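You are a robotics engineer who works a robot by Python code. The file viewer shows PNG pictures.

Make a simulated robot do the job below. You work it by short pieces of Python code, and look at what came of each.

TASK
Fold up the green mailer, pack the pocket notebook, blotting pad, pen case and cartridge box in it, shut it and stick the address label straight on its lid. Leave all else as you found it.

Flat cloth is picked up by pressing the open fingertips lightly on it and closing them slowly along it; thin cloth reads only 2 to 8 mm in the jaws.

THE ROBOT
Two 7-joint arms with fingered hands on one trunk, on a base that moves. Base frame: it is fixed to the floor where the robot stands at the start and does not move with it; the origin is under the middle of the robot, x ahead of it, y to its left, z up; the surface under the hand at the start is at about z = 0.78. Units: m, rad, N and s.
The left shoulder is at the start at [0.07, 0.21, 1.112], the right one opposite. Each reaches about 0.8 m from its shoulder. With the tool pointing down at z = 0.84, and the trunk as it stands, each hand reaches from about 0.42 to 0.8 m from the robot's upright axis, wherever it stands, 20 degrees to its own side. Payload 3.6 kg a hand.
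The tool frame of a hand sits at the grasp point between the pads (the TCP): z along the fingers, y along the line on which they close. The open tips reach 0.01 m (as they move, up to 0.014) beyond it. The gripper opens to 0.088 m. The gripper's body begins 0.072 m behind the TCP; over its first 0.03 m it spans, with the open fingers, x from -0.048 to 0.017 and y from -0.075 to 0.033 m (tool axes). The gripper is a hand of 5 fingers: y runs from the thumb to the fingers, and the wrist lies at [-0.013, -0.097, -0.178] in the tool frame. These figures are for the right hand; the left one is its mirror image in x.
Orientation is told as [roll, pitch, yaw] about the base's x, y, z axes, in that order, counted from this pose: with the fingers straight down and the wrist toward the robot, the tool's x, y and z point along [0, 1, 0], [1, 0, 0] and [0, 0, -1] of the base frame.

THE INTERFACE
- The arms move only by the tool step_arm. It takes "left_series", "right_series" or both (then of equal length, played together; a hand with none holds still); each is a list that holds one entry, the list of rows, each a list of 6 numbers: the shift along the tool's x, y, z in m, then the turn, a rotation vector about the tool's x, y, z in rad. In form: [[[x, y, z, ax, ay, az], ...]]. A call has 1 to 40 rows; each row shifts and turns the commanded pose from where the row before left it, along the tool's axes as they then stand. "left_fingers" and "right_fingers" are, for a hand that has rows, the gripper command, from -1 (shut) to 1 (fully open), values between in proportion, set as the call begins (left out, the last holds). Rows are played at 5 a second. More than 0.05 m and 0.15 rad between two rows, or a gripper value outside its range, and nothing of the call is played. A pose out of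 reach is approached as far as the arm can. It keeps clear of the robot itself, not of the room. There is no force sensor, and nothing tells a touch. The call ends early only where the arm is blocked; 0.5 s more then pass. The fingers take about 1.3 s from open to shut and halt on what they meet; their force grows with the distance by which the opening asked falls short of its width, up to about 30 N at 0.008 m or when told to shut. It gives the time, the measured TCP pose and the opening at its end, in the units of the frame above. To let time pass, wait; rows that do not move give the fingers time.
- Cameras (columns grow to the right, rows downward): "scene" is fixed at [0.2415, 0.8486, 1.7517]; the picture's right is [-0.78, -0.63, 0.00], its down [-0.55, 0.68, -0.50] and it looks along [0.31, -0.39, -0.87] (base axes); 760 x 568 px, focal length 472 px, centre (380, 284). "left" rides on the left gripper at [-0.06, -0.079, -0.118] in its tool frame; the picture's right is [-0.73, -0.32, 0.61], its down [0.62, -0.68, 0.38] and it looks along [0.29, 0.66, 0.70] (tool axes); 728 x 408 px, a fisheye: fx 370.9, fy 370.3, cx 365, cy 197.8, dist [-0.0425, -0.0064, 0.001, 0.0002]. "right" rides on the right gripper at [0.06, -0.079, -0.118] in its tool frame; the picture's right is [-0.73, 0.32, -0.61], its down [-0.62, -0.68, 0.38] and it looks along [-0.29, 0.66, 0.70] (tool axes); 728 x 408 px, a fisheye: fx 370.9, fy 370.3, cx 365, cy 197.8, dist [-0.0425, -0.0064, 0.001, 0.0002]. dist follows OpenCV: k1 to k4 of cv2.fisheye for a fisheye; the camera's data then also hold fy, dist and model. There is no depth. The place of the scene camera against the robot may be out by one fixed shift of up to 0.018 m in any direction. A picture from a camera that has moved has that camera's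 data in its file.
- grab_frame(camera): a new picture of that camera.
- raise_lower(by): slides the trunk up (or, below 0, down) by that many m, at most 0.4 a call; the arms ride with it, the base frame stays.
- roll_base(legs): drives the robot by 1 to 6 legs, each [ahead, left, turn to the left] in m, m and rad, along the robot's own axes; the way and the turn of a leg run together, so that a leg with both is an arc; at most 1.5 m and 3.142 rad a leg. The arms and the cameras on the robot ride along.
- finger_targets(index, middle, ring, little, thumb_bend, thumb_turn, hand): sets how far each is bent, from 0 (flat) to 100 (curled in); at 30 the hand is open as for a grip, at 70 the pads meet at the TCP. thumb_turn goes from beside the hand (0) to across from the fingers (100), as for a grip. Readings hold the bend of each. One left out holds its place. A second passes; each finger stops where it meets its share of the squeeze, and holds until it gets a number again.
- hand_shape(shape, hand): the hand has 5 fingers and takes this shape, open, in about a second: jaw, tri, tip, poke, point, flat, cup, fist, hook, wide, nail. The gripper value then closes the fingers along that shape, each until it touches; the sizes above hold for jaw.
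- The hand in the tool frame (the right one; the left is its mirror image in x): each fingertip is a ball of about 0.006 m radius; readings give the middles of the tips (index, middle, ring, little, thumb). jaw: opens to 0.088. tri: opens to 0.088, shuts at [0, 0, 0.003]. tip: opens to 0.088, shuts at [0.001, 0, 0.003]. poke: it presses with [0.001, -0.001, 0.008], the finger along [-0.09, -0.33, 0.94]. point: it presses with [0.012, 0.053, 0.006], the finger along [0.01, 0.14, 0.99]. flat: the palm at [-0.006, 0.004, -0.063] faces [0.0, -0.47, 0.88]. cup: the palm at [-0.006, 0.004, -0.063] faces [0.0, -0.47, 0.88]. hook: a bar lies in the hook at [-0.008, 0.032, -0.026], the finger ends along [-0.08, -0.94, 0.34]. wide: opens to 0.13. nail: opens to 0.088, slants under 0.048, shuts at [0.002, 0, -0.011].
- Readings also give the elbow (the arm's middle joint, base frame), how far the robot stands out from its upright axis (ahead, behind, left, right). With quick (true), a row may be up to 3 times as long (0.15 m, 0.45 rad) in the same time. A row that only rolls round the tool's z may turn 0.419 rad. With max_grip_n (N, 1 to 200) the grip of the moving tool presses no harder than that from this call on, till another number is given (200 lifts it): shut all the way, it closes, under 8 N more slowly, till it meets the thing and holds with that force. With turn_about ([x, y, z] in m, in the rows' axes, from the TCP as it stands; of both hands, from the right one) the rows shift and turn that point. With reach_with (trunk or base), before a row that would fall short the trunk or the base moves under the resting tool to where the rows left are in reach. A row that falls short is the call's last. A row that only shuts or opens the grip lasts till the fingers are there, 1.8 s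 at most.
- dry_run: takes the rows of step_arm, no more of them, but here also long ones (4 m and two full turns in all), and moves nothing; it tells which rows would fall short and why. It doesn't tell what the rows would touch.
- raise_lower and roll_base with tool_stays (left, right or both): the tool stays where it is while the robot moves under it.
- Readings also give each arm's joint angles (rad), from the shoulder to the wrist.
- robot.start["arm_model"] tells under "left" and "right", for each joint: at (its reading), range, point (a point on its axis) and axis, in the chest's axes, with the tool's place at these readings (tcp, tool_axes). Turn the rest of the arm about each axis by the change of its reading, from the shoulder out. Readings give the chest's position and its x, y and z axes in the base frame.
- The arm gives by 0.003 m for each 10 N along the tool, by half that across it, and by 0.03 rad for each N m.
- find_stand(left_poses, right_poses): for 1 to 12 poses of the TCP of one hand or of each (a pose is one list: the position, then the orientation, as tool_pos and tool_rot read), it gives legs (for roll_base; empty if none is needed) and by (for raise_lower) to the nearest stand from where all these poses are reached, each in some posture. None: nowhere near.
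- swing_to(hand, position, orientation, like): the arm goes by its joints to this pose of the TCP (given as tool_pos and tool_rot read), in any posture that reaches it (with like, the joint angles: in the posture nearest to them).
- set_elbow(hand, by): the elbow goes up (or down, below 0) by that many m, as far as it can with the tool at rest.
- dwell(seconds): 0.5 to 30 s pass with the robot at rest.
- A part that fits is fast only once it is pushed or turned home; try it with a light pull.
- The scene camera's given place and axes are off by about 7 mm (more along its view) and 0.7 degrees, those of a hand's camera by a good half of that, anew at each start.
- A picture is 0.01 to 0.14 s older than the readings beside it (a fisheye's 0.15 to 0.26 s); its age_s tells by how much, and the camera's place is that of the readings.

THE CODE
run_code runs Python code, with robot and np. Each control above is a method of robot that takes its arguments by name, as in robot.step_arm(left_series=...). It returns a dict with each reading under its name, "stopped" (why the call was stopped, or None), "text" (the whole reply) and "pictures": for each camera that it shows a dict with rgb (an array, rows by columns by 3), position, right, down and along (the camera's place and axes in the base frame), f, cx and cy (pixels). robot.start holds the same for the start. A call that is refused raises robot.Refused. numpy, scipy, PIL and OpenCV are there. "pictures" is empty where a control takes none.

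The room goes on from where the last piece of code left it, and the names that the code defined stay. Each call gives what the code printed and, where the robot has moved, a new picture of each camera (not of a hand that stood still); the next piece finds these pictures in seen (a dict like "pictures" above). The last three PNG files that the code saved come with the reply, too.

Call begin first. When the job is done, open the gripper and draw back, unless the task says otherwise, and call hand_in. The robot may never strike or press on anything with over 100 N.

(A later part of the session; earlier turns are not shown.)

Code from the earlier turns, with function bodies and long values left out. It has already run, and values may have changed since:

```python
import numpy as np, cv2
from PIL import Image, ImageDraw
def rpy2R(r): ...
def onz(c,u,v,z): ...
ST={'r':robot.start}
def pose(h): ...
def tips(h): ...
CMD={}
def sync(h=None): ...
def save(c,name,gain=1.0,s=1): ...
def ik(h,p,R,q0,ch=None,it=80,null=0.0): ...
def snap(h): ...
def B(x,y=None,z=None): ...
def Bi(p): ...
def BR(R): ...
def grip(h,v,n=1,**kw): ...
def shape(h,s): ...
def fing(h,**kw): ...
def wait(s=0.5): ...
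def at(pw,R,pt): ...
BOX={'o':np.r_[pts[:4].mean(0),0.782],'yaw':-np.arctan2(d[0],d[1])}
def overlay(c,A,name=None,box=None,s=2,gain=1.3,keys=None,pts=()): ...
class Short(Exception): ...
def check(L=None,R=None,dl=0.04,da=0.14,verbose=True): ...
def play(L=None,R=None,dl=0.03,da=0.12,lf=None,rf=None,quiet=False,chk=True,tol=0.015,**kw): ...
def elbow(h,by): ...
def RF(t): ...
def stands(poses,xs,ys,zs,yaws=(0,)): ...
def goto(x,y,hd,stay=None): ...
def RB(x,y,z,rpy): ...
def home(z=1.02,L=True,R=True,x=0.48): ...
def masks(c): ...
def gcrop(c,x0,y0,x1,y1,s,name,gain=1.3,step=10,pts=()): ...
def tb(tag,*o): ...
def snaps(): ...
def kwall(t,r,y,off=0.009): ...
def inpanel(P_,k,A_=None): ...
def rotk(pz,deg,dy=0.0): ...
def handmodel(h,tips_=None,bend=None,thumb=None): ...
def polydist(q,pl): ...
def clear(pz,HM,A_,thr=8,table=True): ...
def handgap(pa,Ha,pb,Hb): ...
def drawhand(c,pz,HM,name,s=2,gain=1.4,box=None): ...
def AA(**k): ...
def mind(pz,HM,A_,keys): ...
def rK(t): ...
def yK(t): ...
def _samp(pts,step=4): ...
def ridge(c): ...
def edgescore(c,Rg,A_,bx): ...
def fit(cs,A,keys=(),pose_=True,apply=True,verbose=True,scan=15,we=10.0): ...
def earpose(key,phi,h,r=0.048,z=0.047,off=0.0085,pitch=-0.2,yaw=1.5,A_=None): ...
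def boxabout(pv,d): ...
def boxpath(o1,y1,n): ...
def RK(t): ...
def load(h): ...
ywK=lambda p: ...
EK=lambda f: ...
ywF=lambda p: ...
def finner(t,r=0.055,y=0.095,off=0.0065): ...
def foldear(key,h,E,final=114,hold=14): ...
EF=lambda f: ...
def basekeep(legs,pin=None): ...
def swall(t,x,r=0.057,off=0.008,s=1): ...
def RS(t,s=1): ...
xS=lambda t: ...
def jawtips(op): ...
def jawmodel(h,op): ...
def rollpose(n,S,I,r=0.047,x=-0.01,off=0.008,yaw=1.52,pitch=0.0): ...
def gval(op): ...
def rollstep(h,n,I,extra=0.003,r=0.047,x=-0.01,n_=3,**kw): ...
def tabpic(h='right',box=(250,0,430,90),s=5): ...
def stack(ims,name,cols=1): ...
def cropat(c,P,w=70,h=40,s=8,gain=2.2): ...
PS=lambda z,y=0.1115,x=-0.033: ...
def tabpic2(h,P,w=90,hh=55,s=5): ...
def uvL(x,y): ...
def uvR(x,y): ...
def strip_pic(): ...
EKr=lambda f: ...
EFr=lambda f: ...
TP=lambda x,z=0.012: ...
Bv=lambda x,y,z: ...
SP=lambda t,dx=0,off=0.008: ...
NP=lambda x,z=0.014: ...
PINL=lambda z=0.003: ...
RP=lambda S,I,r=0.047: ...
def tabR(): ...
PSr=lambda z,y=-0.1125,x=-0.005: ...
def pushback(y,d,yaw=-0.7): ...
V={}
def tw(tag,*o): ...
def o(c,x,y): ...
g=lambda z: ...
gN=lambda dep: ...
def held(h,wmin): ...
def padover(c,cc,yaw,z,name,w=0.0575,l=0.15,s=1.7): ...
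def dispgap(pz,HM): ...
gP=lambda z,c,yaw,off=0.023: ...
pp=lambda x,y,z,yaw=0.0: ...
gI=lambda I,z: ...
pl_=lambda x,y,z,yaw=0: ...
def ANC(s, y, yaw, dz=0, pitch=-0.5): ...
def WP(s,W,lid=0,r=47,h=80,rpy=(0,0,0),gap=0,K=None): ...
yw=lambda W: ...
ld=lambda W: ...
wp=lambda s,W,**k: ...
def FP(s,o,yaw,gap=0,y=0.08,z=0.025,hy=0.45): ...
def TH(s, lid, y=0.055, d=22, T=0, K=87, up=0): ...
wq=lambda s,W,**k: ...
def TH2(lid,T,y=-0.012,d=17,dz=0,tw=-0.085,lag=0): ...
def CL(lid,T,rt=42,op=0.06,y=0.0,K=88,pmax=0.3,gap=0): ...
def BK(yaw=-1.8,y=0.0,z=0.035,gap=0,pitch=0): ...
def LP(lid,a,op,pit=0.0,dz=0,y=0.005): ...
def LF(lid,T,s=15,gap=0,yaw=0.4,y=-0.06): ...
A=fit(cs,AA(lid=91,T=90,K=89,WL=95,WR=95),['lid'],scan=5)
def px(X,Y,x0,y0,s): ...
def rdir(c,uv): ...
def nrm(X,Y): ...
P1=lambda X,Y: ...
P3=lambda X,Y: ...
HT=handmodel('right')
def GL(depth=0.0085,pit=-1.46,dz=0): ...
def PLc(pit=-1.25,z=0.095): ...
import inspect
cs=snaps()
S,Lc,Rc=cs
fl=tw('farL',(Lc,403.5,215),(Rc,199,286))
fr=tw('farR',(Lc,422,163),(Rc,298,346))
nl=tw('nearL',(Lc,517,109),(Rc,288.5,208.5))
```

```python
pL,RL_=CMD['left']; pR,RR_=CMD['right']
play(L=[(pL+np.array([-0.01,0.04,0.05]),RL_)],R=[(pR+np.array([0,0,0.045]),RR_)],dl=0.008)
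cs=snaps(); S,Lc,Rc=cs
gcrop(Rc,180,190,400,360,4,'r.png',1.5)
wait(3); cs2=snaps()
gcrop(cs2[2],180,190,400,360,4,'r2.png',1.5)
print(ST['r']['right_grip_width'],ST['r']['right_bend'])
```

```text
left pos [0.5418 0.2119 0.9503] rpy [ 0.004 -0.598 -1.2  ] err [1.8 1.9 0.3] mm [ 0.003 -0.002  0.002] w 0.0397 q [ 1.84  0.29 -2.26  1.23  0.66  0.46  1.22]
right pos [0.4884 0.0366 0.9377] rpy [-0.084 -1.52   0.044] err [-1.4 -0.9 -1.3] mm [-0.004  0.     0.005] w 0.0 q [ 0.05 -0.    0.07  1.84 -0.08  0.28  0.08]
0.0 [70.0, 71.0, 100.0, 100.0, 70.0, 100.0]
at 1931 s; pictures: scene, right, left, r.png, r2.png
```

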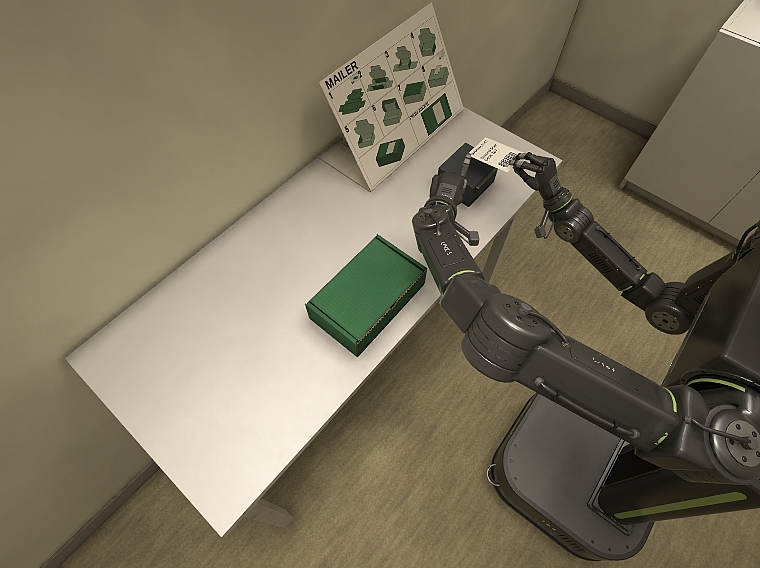

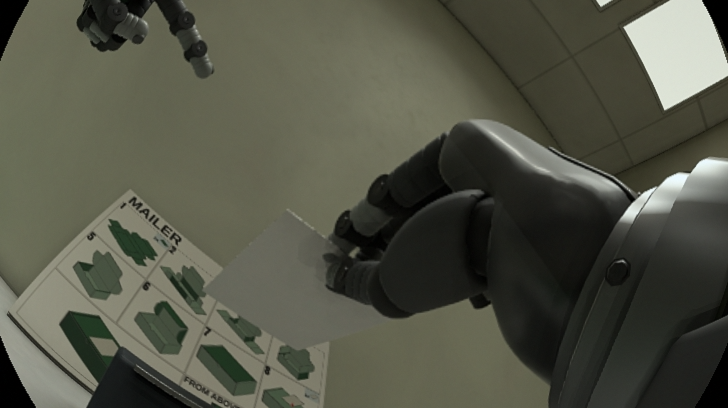

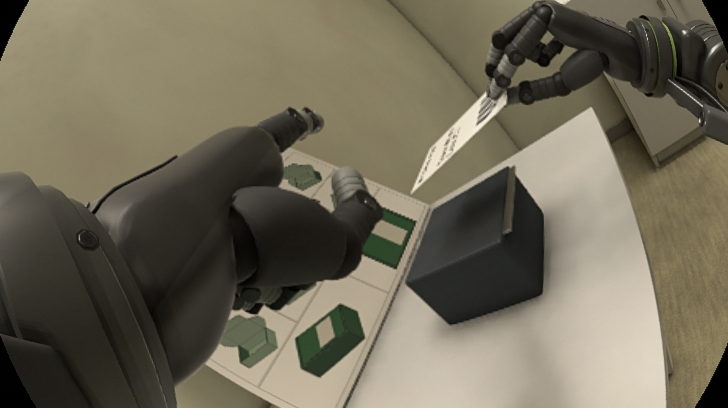

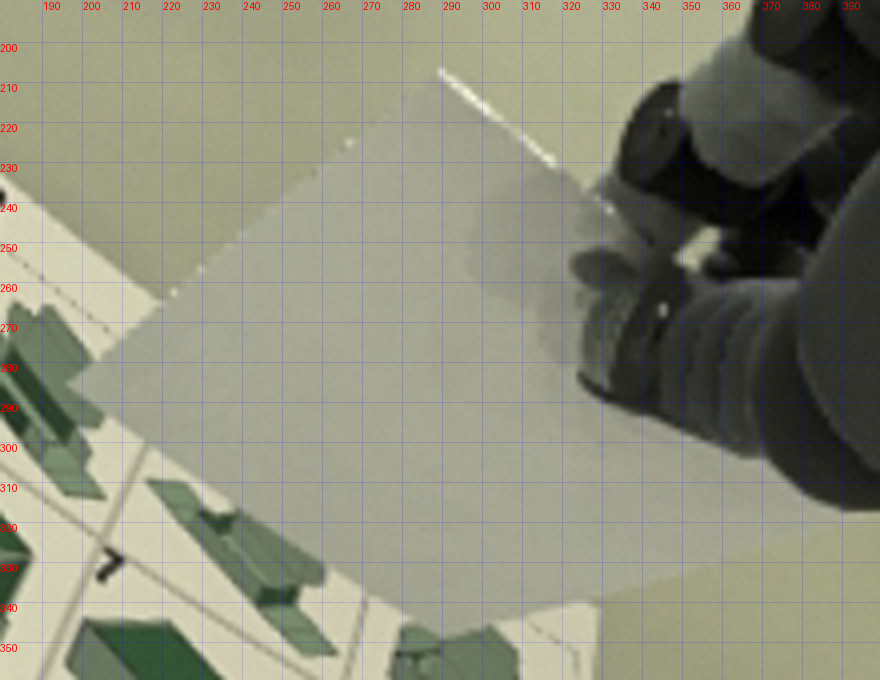

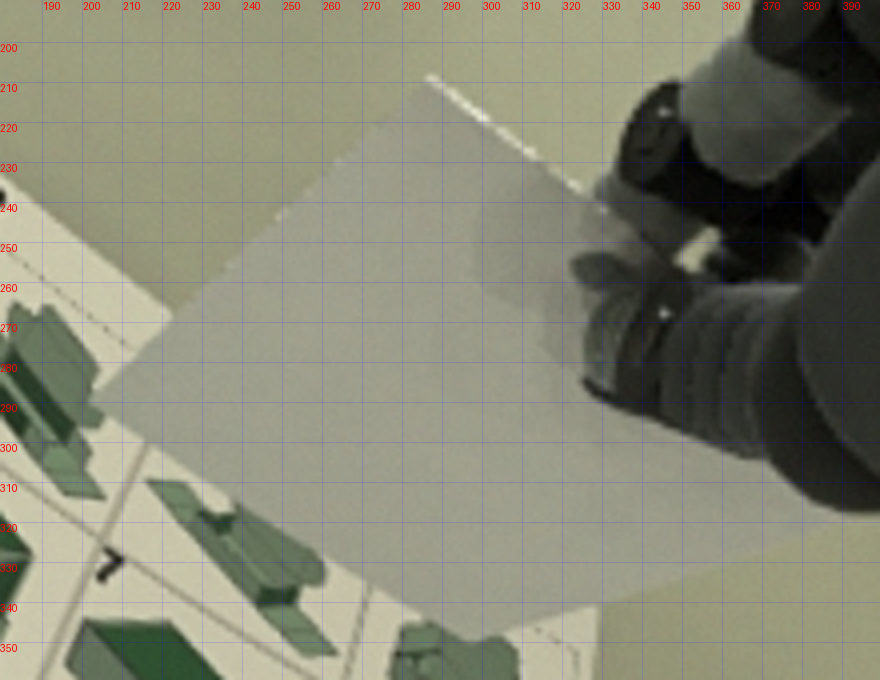

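```python
ims=[]
for i in range(6):
    c=snap('right'); ims.append(np.asarray(c['rgb'])[190:360,180:400])
    print(np.round(tips('right')[[0,1,4]]-pose('right')[0],4).tolist())
    wait(0.5)
M=np.vstack([np.hstack(ims[:3]),np.hstack(ims[3:])])
Image.fromarray(np.clip(M*1.5,0,255).astype(np.uint8)).resize((M.shape[1]*2,M.shape[0]*2),Image.LANCZOS).save('m.png')
```

```text
[[0.0033, 0.0066, 0.0024], [0.0034, -0.0088, 0.0038], [0.0012, 0.0004, -0.0055]]
[[0.0033, 0.0066, 0.0024], [0.0034, -0.0088, 0.0038], [0.0012, 0.0004, -0.0055]]
[[0.0033, 0.0066, 0.0024], [0.0034, -0.0088, 0.0038], [0.0012, 0.0004, -0.0055]]
[[0.0033, 0.0066, 0.0024], [0.0034, -0.0088, 0.0038], [0.0012, 0.0004, -0.0055]]
[[0.0033, 0.0066, 0.0024], [0.0027, -0.0067, 0.0034], [0.0012, 0.0004, -0.0055]]
[[0.0033, 0.0066, 0.0024], [0.0027, -0.0067, 0.0034], [0.0012, 0.0004, -0.0055]]
at 1934 s; pictures: scene, m.png
```

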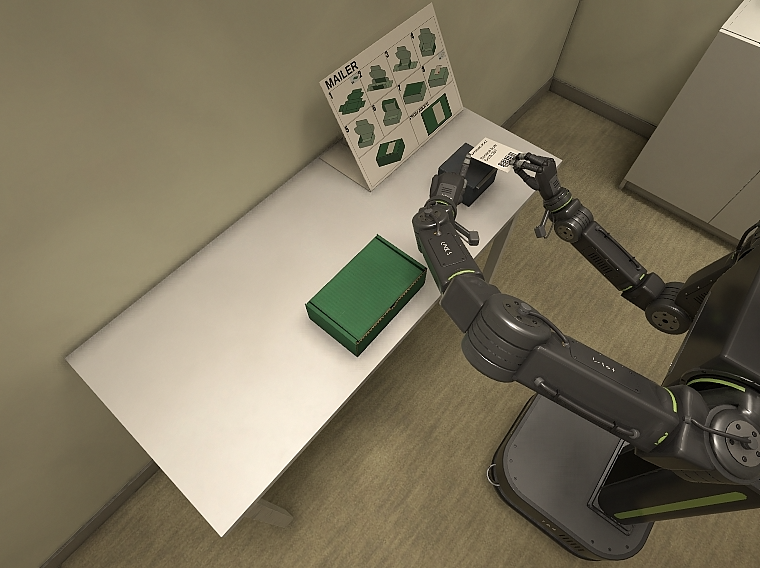

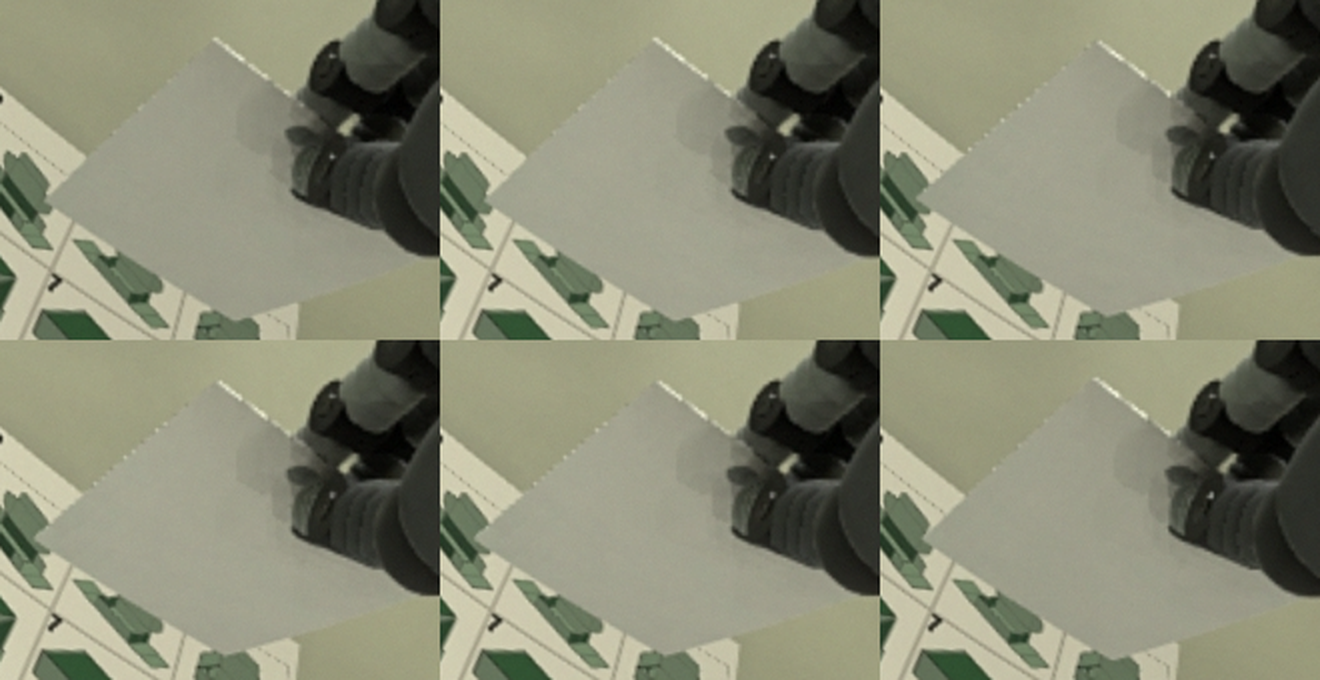

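```python
print(ST['r']['robot x, y, heading'])
goto(-0.10,0.668,0.007)
print(ST['r']['robot x, y, heading'])
print(pose('left')); print(pose('right')); print(CMD)
cs=snaps(); S,Lc,Rc=cs
save(Lc,'l.png',1.2,2); save(Rc,'r.png',1.3,2)
```

```text
[-0.0998, 0.2565, 0.007]
 [-0.0981, 0.6747, 0.011]
[-0.0981, 0.6747, 0.011]
(array([0.5382, 0.6293, 0.9494]), array([[ 0.9307,  0.301 ,  0.2078],
       [ 0.3658, -0.7697, -0.5232],
       [ 0.0025,  0.563 , -0.8265]]))
(array([0.4863, 0.4539, 0.9381]), array([[ 0.0399,  0.0517,  0.9979],
       [ 0.9992,  0.0026, -0.0401],
       [-0.0047,  0.9987, -0.0516]]))
{'left': (array([0.5382, 0.6293, 0.9494]), array([[ 0.9307,  0.301 ,  0.2078],
       [ 0.3658, -0.7697, -0.5232],
       [ 0.0025,  0.563 , -0.8265]])), 'right': (array([0.4863, 0.4539, 0.9381]), array([[ 0.0399,  0.0517,  0.9979],
       [ 0.9992,  0.0026, -0.0401],
       [-0.0047,  0.9987, -0.0516]]))}
at 1938 s; pictures: scene, right, left, l.png, r.png
```

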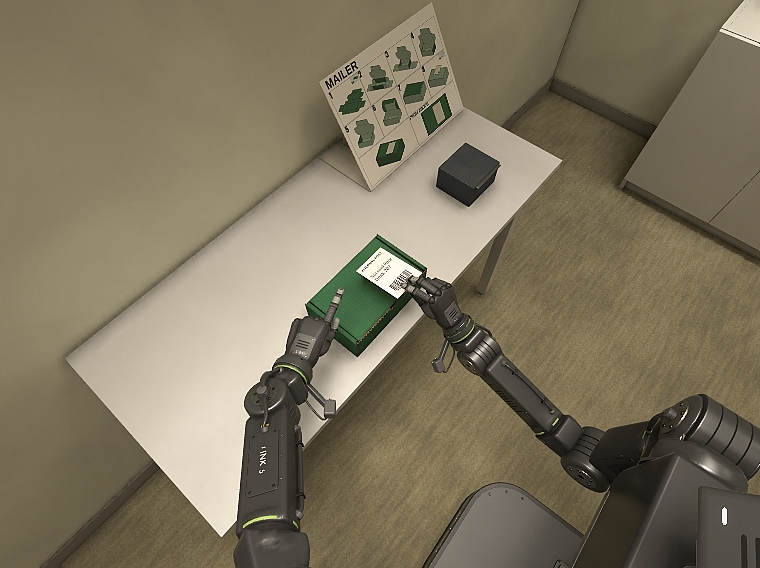

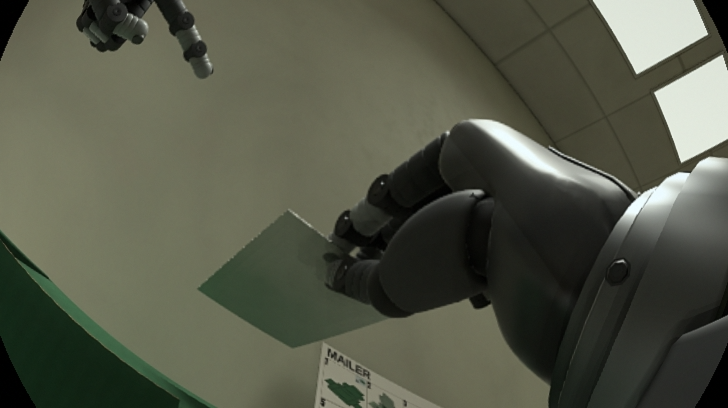

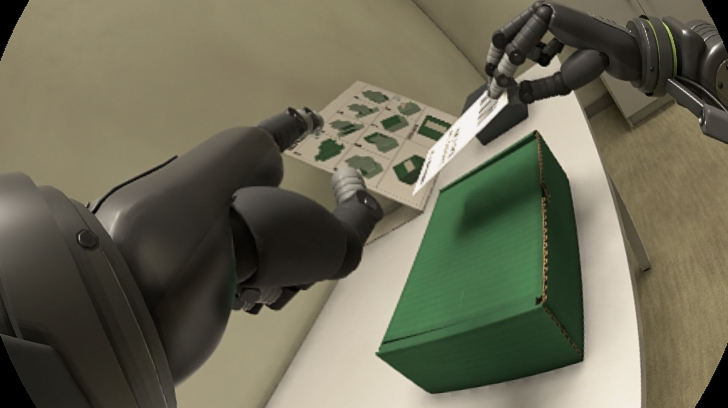

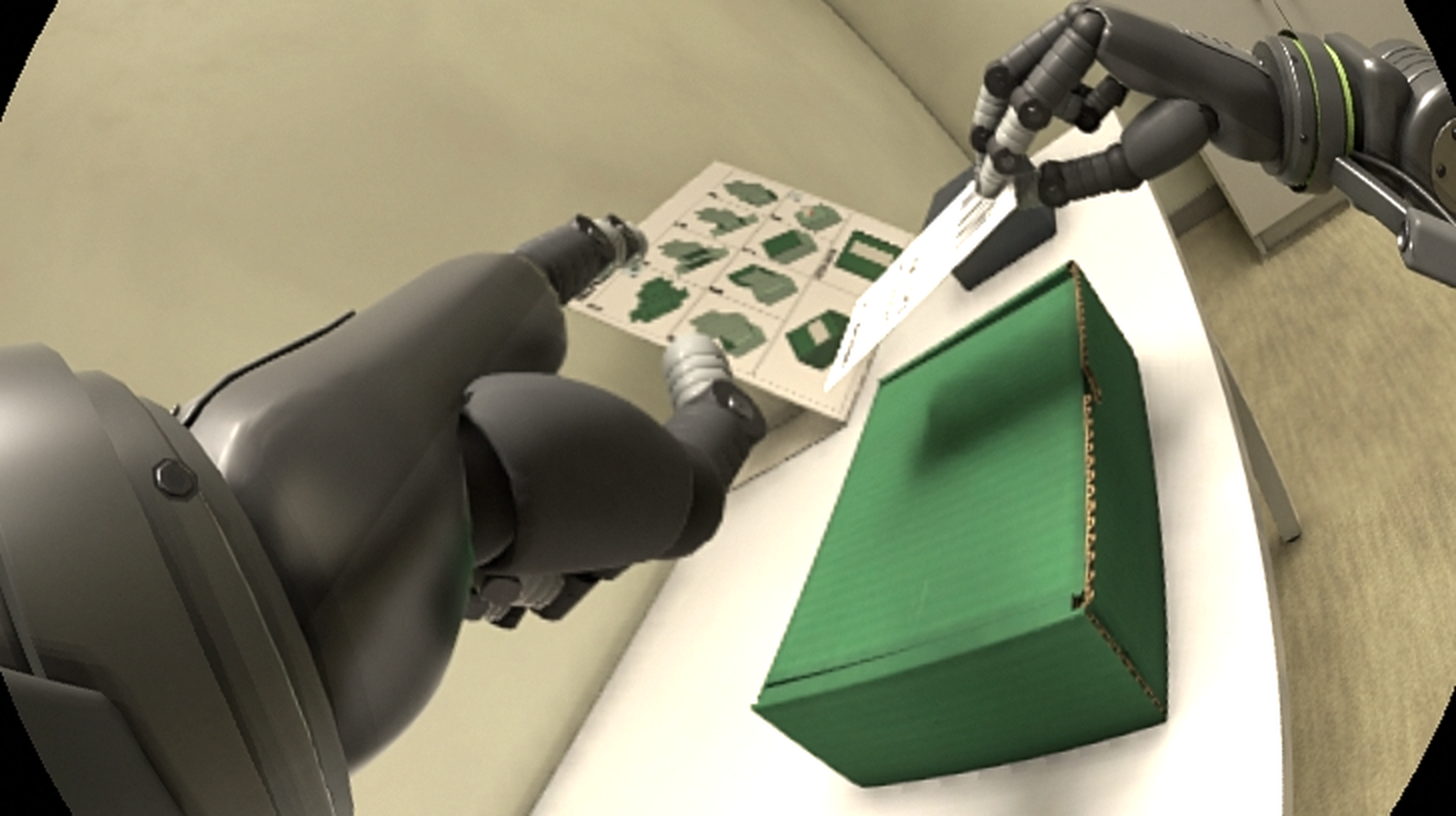

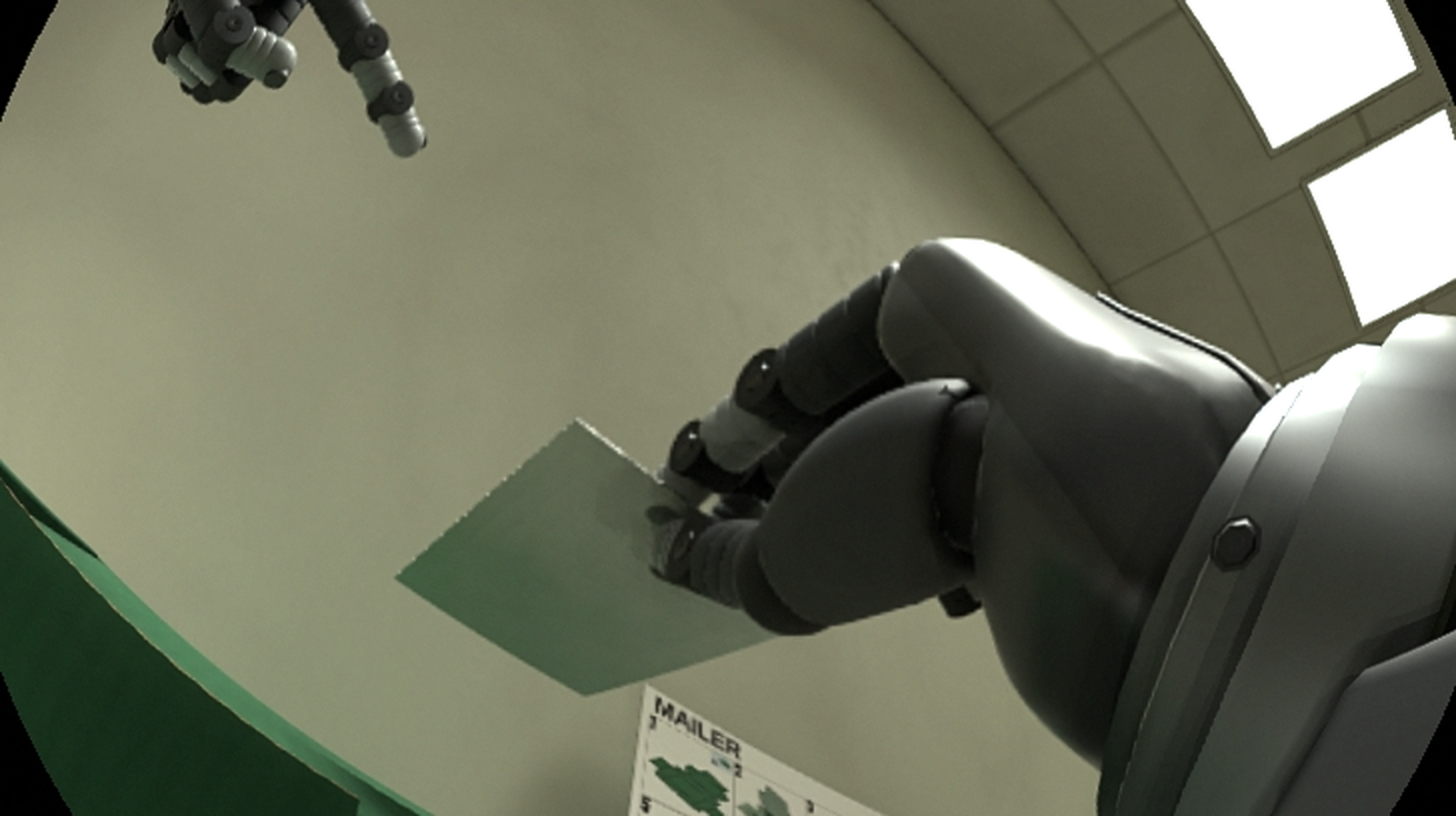

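```python
V['lab1']=cs
gcrop(S,295,225,440,365,7,'s.png',1.3)
gcrop(Lc,365,70,600,400,3.6,'l.png',1.0)
overlay(Lc,A,'o.png')
```

```text
at 1938 s; pictures: s.png, l.png, o.png
```

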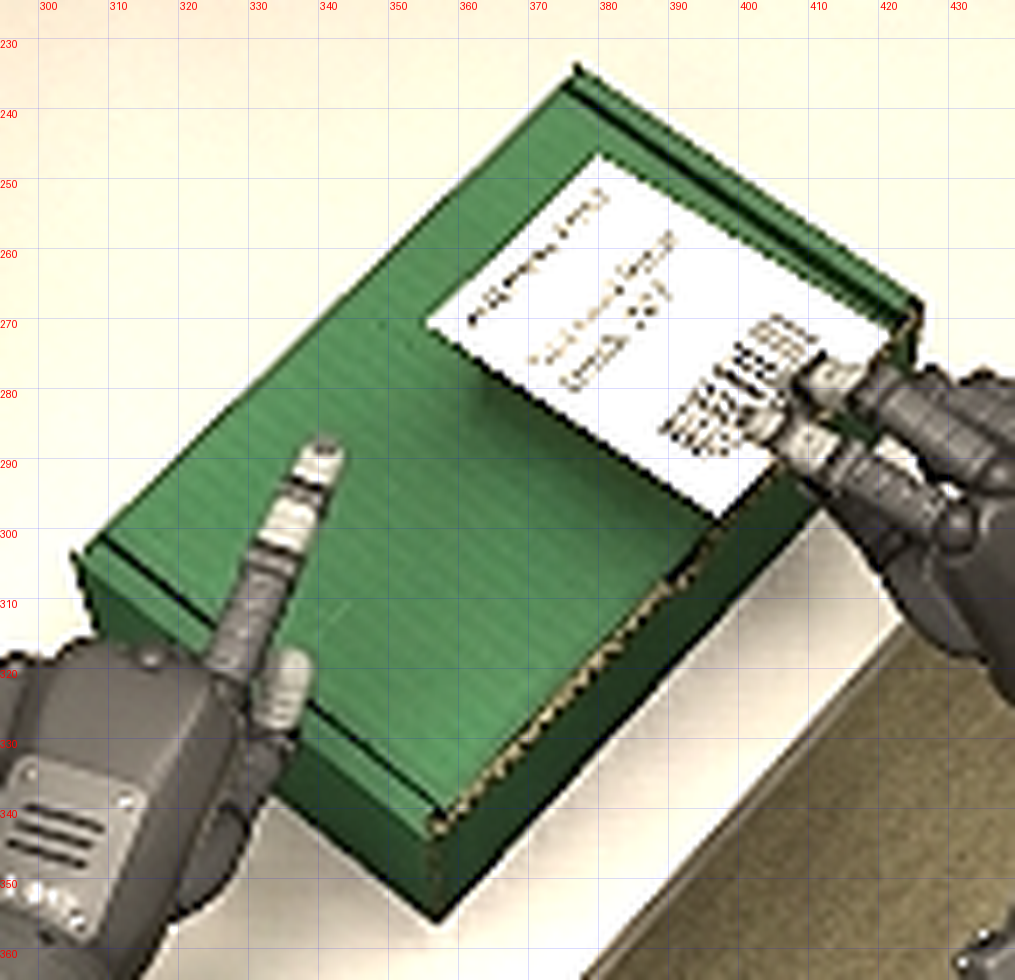

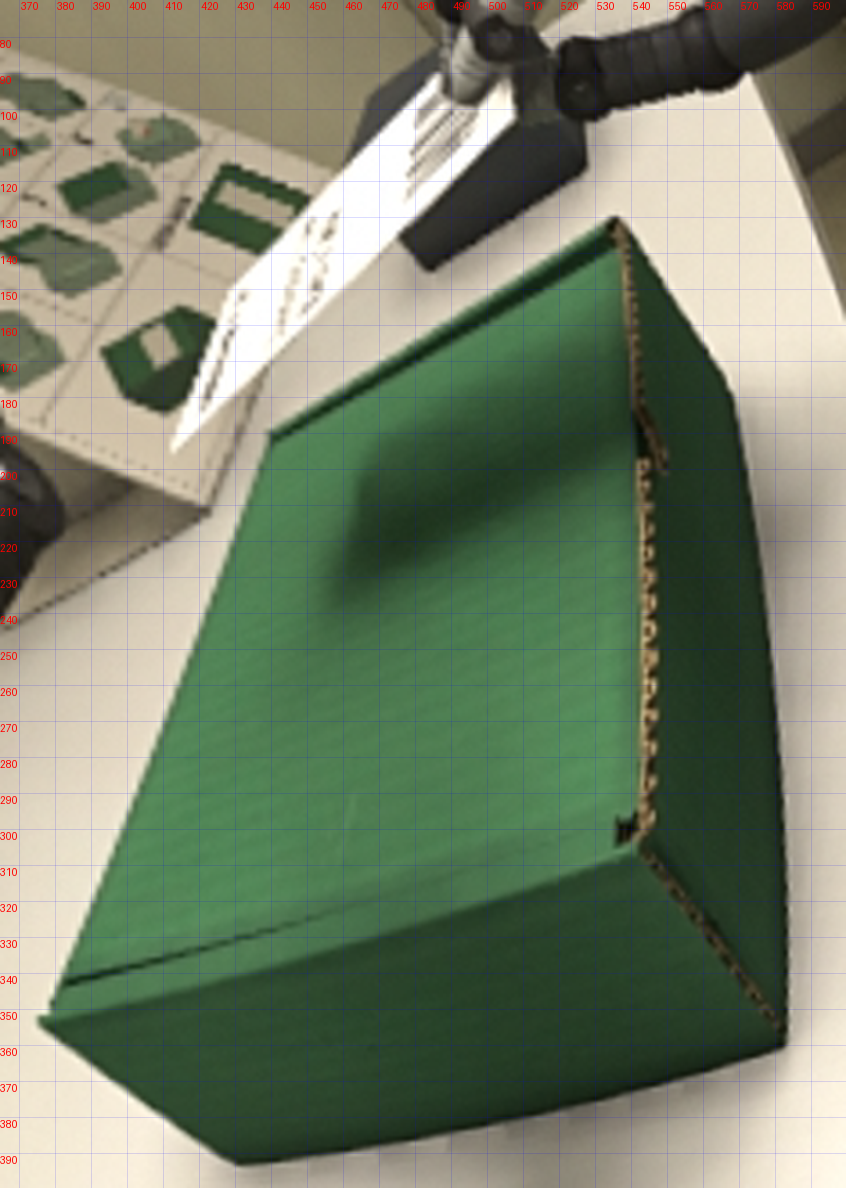

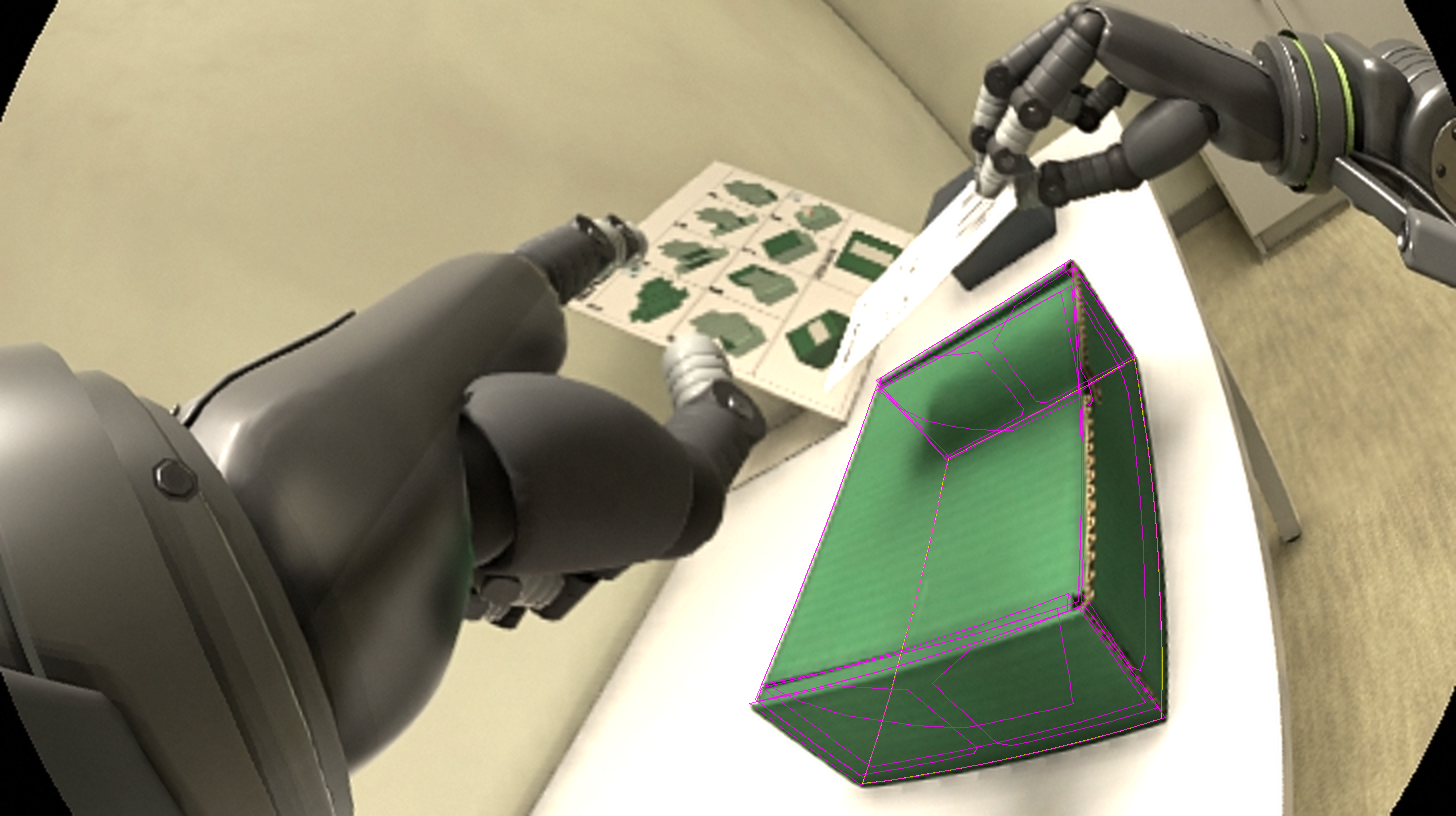

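```python
print('box')
bl=tb('backL',(S,304.7,303.3),(Lc,375.3,352.7))
br=tb('backR',(S,376.8,233.8),(Lc,439.5,189.5))
fL=tb('frontL',(S,356,343.5),(Lc,542,304))
fR=tb('frontR',(S,426.3,267.5),(Lc,535.8,130))
ang=lambda a,b: np.degrees(np.arctan2(*(Bi(a)-Bi(b))[[1,0]]))
print(ang(bl,br)-90,ang(fL,fR)-90,ang(bl,fL),ang(br,fR))
print('label')
l_fl=tb('farL',(S,355.2,270.7),(Lc,412,195),(Rc,197.5,289))
l_fr=tb('farR',(S,380,246.5),(Lc,428,150),(Rc,292.5,347.5))
l_nl=tb('nearL',(S,397.2,298.6),(Lc,508,103),(Rc,288.5,209))
print(ang(l_fl,l_fr)-90,ang(l_fl,l_nl))
print('scene only')
zt=0.782+0.074
P=[onz(S,u,v,zt) for u,v in [(304.7,303.3),(376.8,233.8),(356,343.5),(426.3,267.5)]]
print([np.round(Bi(p)*1000,1) for p in P], ang(P[0],P[1])-90,ang(P[2],P[3])-90,ang(P[0],P[2]),ang(P[1],P[3]))
P=[onz(Lc,u,v,zt) for u,v in [(375.3,352.7),(439.5,189.5),(542,304),(535.8,130)]]
print([np.round(Bi(p)*1000,1) for p in P], ang(P[0],P[1])-90,ang(P[2],P[3])-90,ang(P[0],P[2]),ang(P[1],P[3]))
p,R=pose('right')
for q in (l_fl,l_fr,l_nl): print(np.round(R.T@(q-p)*1000,1))
```

```text
box
backL [ 72.9 117.8  72.1] [0.3 0.3]
backR [  72.2 -119.9   71.9] [0.2 0.2]
frontL [-71.9 115.2  69.6] [0.5 0.5]
frontR [ -72.  -121.    71.2] [0.7 0.7]
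-0.16911081804083494 -0.028364557841626947 1.0253974281736224 0.4433232363677849
label
farL [ 15.2  16.1 134.9] [2.2 1.6 2.7]
farR [ 15.  -60.1 138.7] [2.8 0.4 2.9]
nearL [-97.8  18.5 154.8] [1.3 1.  1.2]
-0.12950118004371802 -1.226545195960065
scene only
[array([ 71.9, 118.1,  74. ]), array([  71.4, -118.8,   74. ]), array([-72.8, 116.6,  74. ]), array([ -72.1, -119.5,   74. ])] -0.11698112018005702 0.15620235745062416 0.5940144973711239 0.30637668064154616
[array([ 70.2, 119.8,  74. ]), array([  68.9, -114.8,   74. ]), array([-74.7, 119.3,  74. ]), array([ -74.3, -113.7,   74. ])] -0.32237437073600006 0.11234474488774993 0.20940420562804848 -0.4431923065059345
[ 36.3 -15.5 107.9]
[-39.8 -12.  108.5]
[37.3 -1.4 -6. ]
at 1938 s; pictures: none, as the robot has not moved
```

```python
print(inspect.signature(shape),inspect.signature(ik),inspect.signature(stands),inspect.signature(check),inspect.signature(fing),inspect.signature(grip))
print(np.round(np.asarray(HT),4) if not isinstance(HT,(tuple,dict)) else HT)
shape('left','poke') if list(inspect.signature(shape).parameters)[0]=='h' else shape('poke','left')
p,R=pose('left'); print(np.round((tips('left')-p)@R*1000,1), ST['r']['left_bend'])
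print(ST['r']['chest position'],ST['r']['stands out'],ST['r']['right_joint angles'],ST['r']['left_joint angles'])
```

```text
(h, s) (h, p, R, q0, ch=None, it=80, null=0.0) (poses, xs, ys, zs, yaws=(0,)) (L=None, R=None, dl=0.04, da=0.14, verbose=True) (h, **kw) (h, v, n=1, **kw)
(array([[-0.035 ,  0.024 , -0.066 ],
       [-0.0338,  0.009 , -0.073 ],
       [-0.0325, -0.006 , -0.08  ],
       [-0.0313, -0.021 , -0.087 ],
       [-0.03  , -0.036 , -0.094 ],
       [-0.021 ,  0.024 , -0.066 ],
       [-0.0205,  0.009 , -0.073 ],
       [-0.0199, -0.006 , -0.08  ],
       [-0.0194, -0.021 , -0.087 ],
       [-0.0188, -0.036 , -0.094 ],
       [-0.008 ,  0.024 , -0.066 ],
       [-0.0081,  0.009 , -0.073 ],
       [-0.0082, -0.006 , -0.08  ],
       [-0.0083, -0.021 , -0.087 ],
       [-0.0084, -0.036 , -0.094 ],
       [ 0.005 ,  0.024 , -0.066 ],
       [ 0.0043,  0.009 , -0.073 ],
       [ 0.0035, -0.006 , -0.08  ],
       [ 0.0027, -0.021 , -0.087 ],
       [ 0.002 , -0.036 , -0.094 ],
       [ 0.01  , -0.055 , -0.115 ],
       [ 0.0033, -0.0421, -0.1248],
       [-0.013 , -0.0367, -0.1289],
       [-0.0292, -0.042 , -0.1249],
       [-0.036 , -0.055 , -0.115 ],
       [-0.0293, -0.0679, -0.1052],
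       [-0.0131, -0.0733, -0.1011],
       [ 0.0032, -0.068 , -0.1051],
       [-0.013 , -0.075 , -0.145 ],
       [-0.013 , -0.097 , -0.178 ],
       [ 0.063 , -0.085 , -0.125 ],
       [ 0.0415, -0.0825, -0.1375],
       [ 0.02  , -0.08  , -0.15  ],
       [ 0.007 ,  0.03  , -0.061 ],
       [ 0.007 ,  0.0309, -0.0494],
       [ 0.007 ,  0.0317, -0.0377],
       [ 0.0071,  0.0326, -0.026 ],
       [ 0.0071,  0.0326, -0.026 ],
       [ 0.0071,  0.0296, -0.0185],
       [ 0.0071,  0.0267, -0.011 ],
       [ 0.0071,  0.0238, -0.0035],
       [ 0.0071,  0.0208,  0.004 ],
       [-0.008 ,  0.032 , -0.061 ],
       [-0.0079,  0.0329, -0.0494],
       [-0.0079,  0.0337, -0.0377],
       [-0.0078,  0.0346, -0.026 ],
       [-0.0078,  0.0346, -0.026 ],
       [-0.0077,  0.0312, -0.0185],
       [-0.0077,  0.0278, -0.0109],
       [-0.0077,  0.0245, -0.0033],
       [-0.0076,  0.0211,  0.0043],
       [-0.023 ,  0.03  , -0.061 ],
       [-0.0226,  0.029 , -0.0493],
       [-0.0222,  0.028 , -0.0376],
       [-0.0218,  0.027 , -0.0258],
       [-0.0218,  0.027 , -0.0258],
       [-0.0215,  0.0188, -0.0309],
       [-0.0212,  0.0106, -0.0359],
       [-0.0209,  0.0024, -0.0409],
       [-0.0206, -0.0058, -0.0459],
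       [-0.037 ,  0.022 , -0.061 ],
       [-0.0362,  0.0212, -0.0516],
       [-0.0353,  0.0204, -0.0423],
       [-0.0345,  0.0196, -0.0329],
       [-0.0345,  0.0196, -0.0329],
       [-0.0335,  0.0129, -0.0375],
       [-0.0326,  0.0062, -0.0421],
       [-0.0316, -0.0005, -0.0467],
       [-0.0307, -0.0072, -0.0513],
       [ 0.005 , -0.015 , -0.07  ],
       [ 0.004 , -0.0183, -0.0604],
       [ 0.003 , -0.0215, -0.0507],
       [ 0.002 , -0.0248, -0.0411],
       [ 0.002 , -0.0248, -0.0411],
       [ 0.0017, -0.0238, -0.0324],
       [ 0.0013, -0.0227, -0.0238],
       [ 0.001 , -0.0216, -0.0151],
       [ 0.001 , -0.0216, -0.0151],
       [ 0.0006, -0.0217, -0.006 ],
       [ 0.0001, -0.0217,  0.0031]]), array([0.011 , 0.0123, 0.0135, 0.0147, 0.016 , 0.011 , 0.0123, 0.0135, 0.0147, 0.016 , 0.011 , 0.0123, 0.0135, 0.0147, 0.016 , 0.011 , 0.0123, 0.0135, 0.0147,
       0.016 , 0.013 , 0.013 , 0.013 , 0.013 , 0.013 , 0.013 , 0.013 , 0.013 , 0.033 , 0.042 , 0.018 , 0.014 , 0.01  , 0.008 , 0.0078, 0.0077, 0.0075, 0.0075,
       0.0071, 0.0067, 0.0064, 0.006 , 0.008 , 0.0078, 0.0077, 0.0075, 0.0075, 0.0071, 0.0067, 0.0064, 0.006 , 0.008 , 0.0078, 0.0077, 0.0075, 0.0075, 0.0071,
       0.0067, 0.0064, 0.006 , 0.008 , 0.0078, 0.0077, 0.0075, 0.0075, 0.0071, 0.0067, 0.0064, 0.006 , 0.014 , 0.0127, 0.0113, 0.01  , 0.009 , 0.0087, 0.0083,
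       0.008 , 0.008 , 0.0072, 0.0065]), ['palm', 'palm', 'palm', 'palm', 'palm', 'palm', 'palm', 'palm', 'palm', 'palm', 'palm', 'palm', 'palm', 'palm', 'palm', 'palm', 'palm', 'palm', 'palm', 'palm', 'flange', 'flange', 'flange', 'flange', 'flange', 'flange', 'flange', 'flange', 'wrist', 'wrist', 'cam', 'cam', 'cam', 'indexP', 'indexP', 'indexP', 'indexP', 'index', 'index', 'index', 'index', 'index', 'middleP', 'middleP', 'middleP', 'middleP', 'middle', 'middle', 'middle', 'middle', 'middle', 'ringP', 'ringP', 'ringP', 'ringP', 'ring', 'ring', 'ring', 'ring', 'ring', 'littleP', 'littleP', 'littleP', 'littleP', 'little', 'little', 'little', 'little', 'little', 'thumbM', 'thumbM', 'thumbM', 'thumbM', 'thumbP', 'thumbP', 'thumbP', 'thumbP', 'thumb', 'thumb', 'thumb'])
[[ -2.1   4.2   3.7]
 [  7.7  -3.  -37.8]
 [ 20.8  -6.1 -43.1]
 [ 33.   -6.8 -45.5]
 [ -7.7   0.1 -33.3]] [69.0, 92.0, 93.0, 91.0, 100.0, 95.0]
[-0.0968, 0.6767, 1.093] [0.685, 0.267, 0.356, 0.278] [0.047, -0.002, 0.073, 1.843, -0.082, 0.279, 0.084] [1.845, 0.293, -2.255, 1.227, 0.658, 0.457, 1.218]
at 1939 s; pictures: scene, left
```

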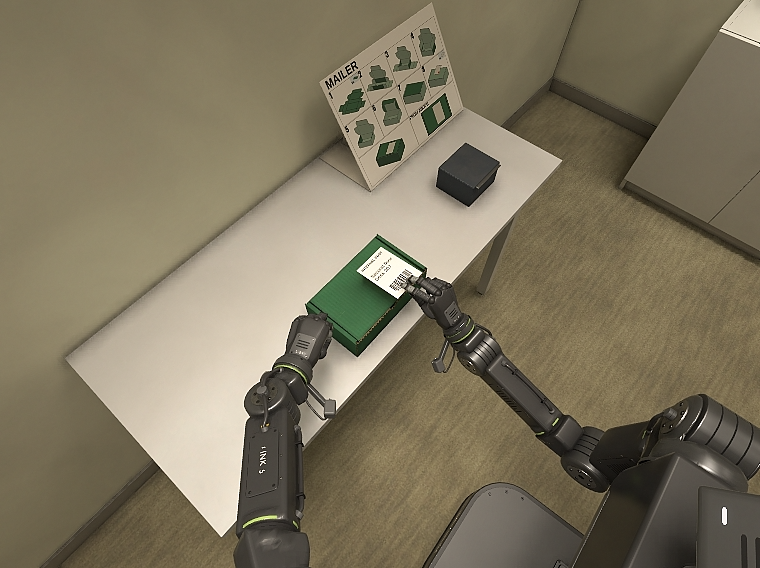

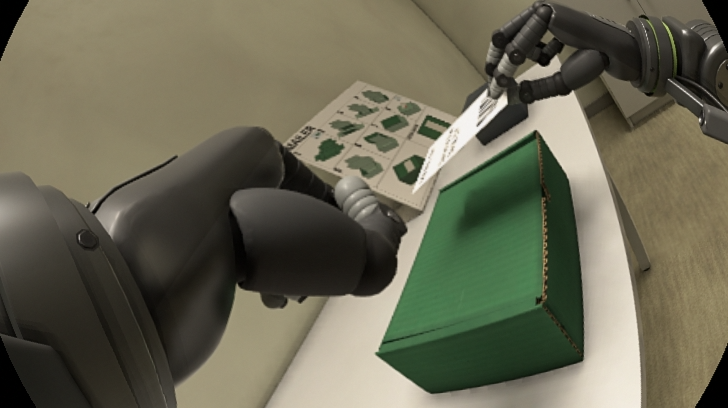

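```python
goto(-0.035,0.60,0.011,stay='both')
print(ST['r']['robot x, y, heading'],ST['r']['right_joint angles'],ST['r']['left_joint angles'])
p,R=pose('left'); kL=R.T@(tips('left')[0]-p); print('kL',kL)
def LPk(x,y,z,pit=-0.45,yaw=-1.0): return at(B(x,y,z),BR(rpy2R([0,pit,yaw])),kL)
try:
    check(L=[LPk(0.045,0.03,0.15),LPk(0.045,-0.02,0.13),LPk(0.045,-0.02,0.078),LPk(0.045,-0.05,0.078)])
    check(R=[PLc(-1.47,0.13),PLc(-1.47,0.095)])
except Exception as e: print(e)
print(pose('right'))
```

```text
[-0.0469, 0.6113, 0.008]
[-0.0469, 0.6113, 0.008] [-0.133, -0.161, -0.031, 2.018, -0.155, 0.284, -0.023] [1.916, 0.578, -2.246, 1.583, 0.623, 0.372, 1.114]
kL [-0.0018  0.0002  0.0034]
check 9 ok
check 3 ok
(array([0.4851, 0.4552, 0.9386]), array([[ 0.0419,  0.0497,  0.9979],
       [ 0.9991,  0.0028, -0.0421],
       [-0.0049,  0.9988, -0.0495]]))
at 1942 s; pictures: scene
```

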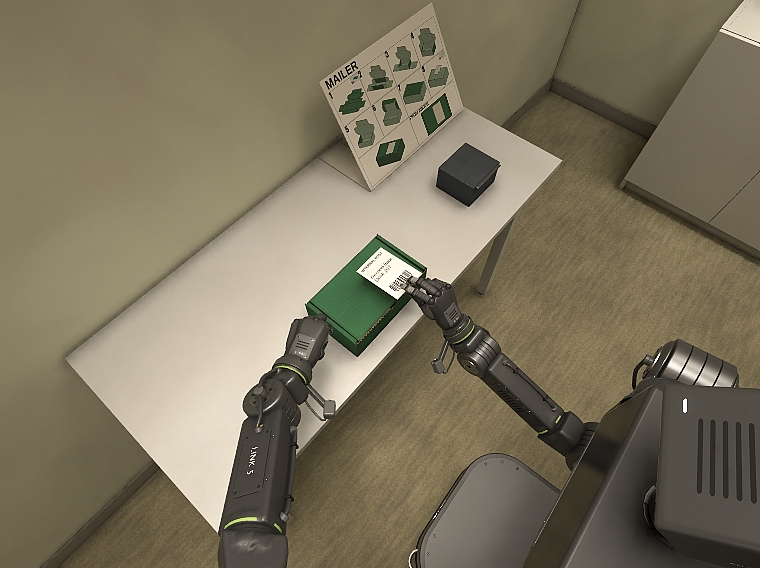

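```python
from scipy.spatial.transform import Rotation as Ro
sync('right') if 'h' in inspect.signature(sync).parameters else sync()
p,R=pose('right')
LT=np.array([[36.3,-15.5,107.9],[-39.8,-12,108.5],[37.3,-1.4,-6.0]])/1000
Rn=Ro.from_rotvec([0,0,0.012]).as_matrix()@Ro.from_rotvec([0.035,0,0]).as_matrix()@Ro.from_rotvec([0,0.04,0]).as_matrix()@R
farc=(LT[0]+LT[1])/2
Rlab=Rn
def LPl(x,y,z,Rr=None): return at(B(x,y,z),Rlab if Rr is None else Rr,farc)
pz=LPl(0.057,-0.02,0.092)
print(np.round(Bi(pz[0])*1000,1),[np.round(Bi(pz[0]+pz[1]@q)*1000,1) for q in LT])
play(R=[LPl(0.057,-0.02,0.125),pz],L=[LPk(0.0,0.16,0.16,-0.55,-1.15),LPk(0.03,0.10,0.135,-0.5,-1.1)],dl=0.008,da=0.05)
cs=snaps(); S,Lc,Rc=cs
save(Lc,'l.png',1.0,2); gcrop(S,295,225,440,365,7,'s.png',1.3)
```

```text
[-49.5 -18.5 115.6] [array([56.7, 18.1, 91.4]), array([ 57.3, -58.1,  92.6]), array([-55.4,  18.8, 115.8])]
left pos [0.613  0.5692 0.9194] rpy [-0.002 -0.5   -1.128] err [ 0.7 -2.3 -0.5] mm [-0.001  0.002 -0.003] w 0.0 q [ 1.82  0.22 -2.32  1.12  0.57  0.43  1.37]
right pos [0.53   0.4517 0.8971] rpy [ 0.303 -1.473 -0.334] err [ 1.  -0.9 -0.5] mm [ 0.001  0.002 -0.003] w 0.0 q [-0.01 -0.02 -0.11  1.79  0.38  0.38 -0.43]
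at 1946 s; pictures: scene, right, left, l.png, s.png
```

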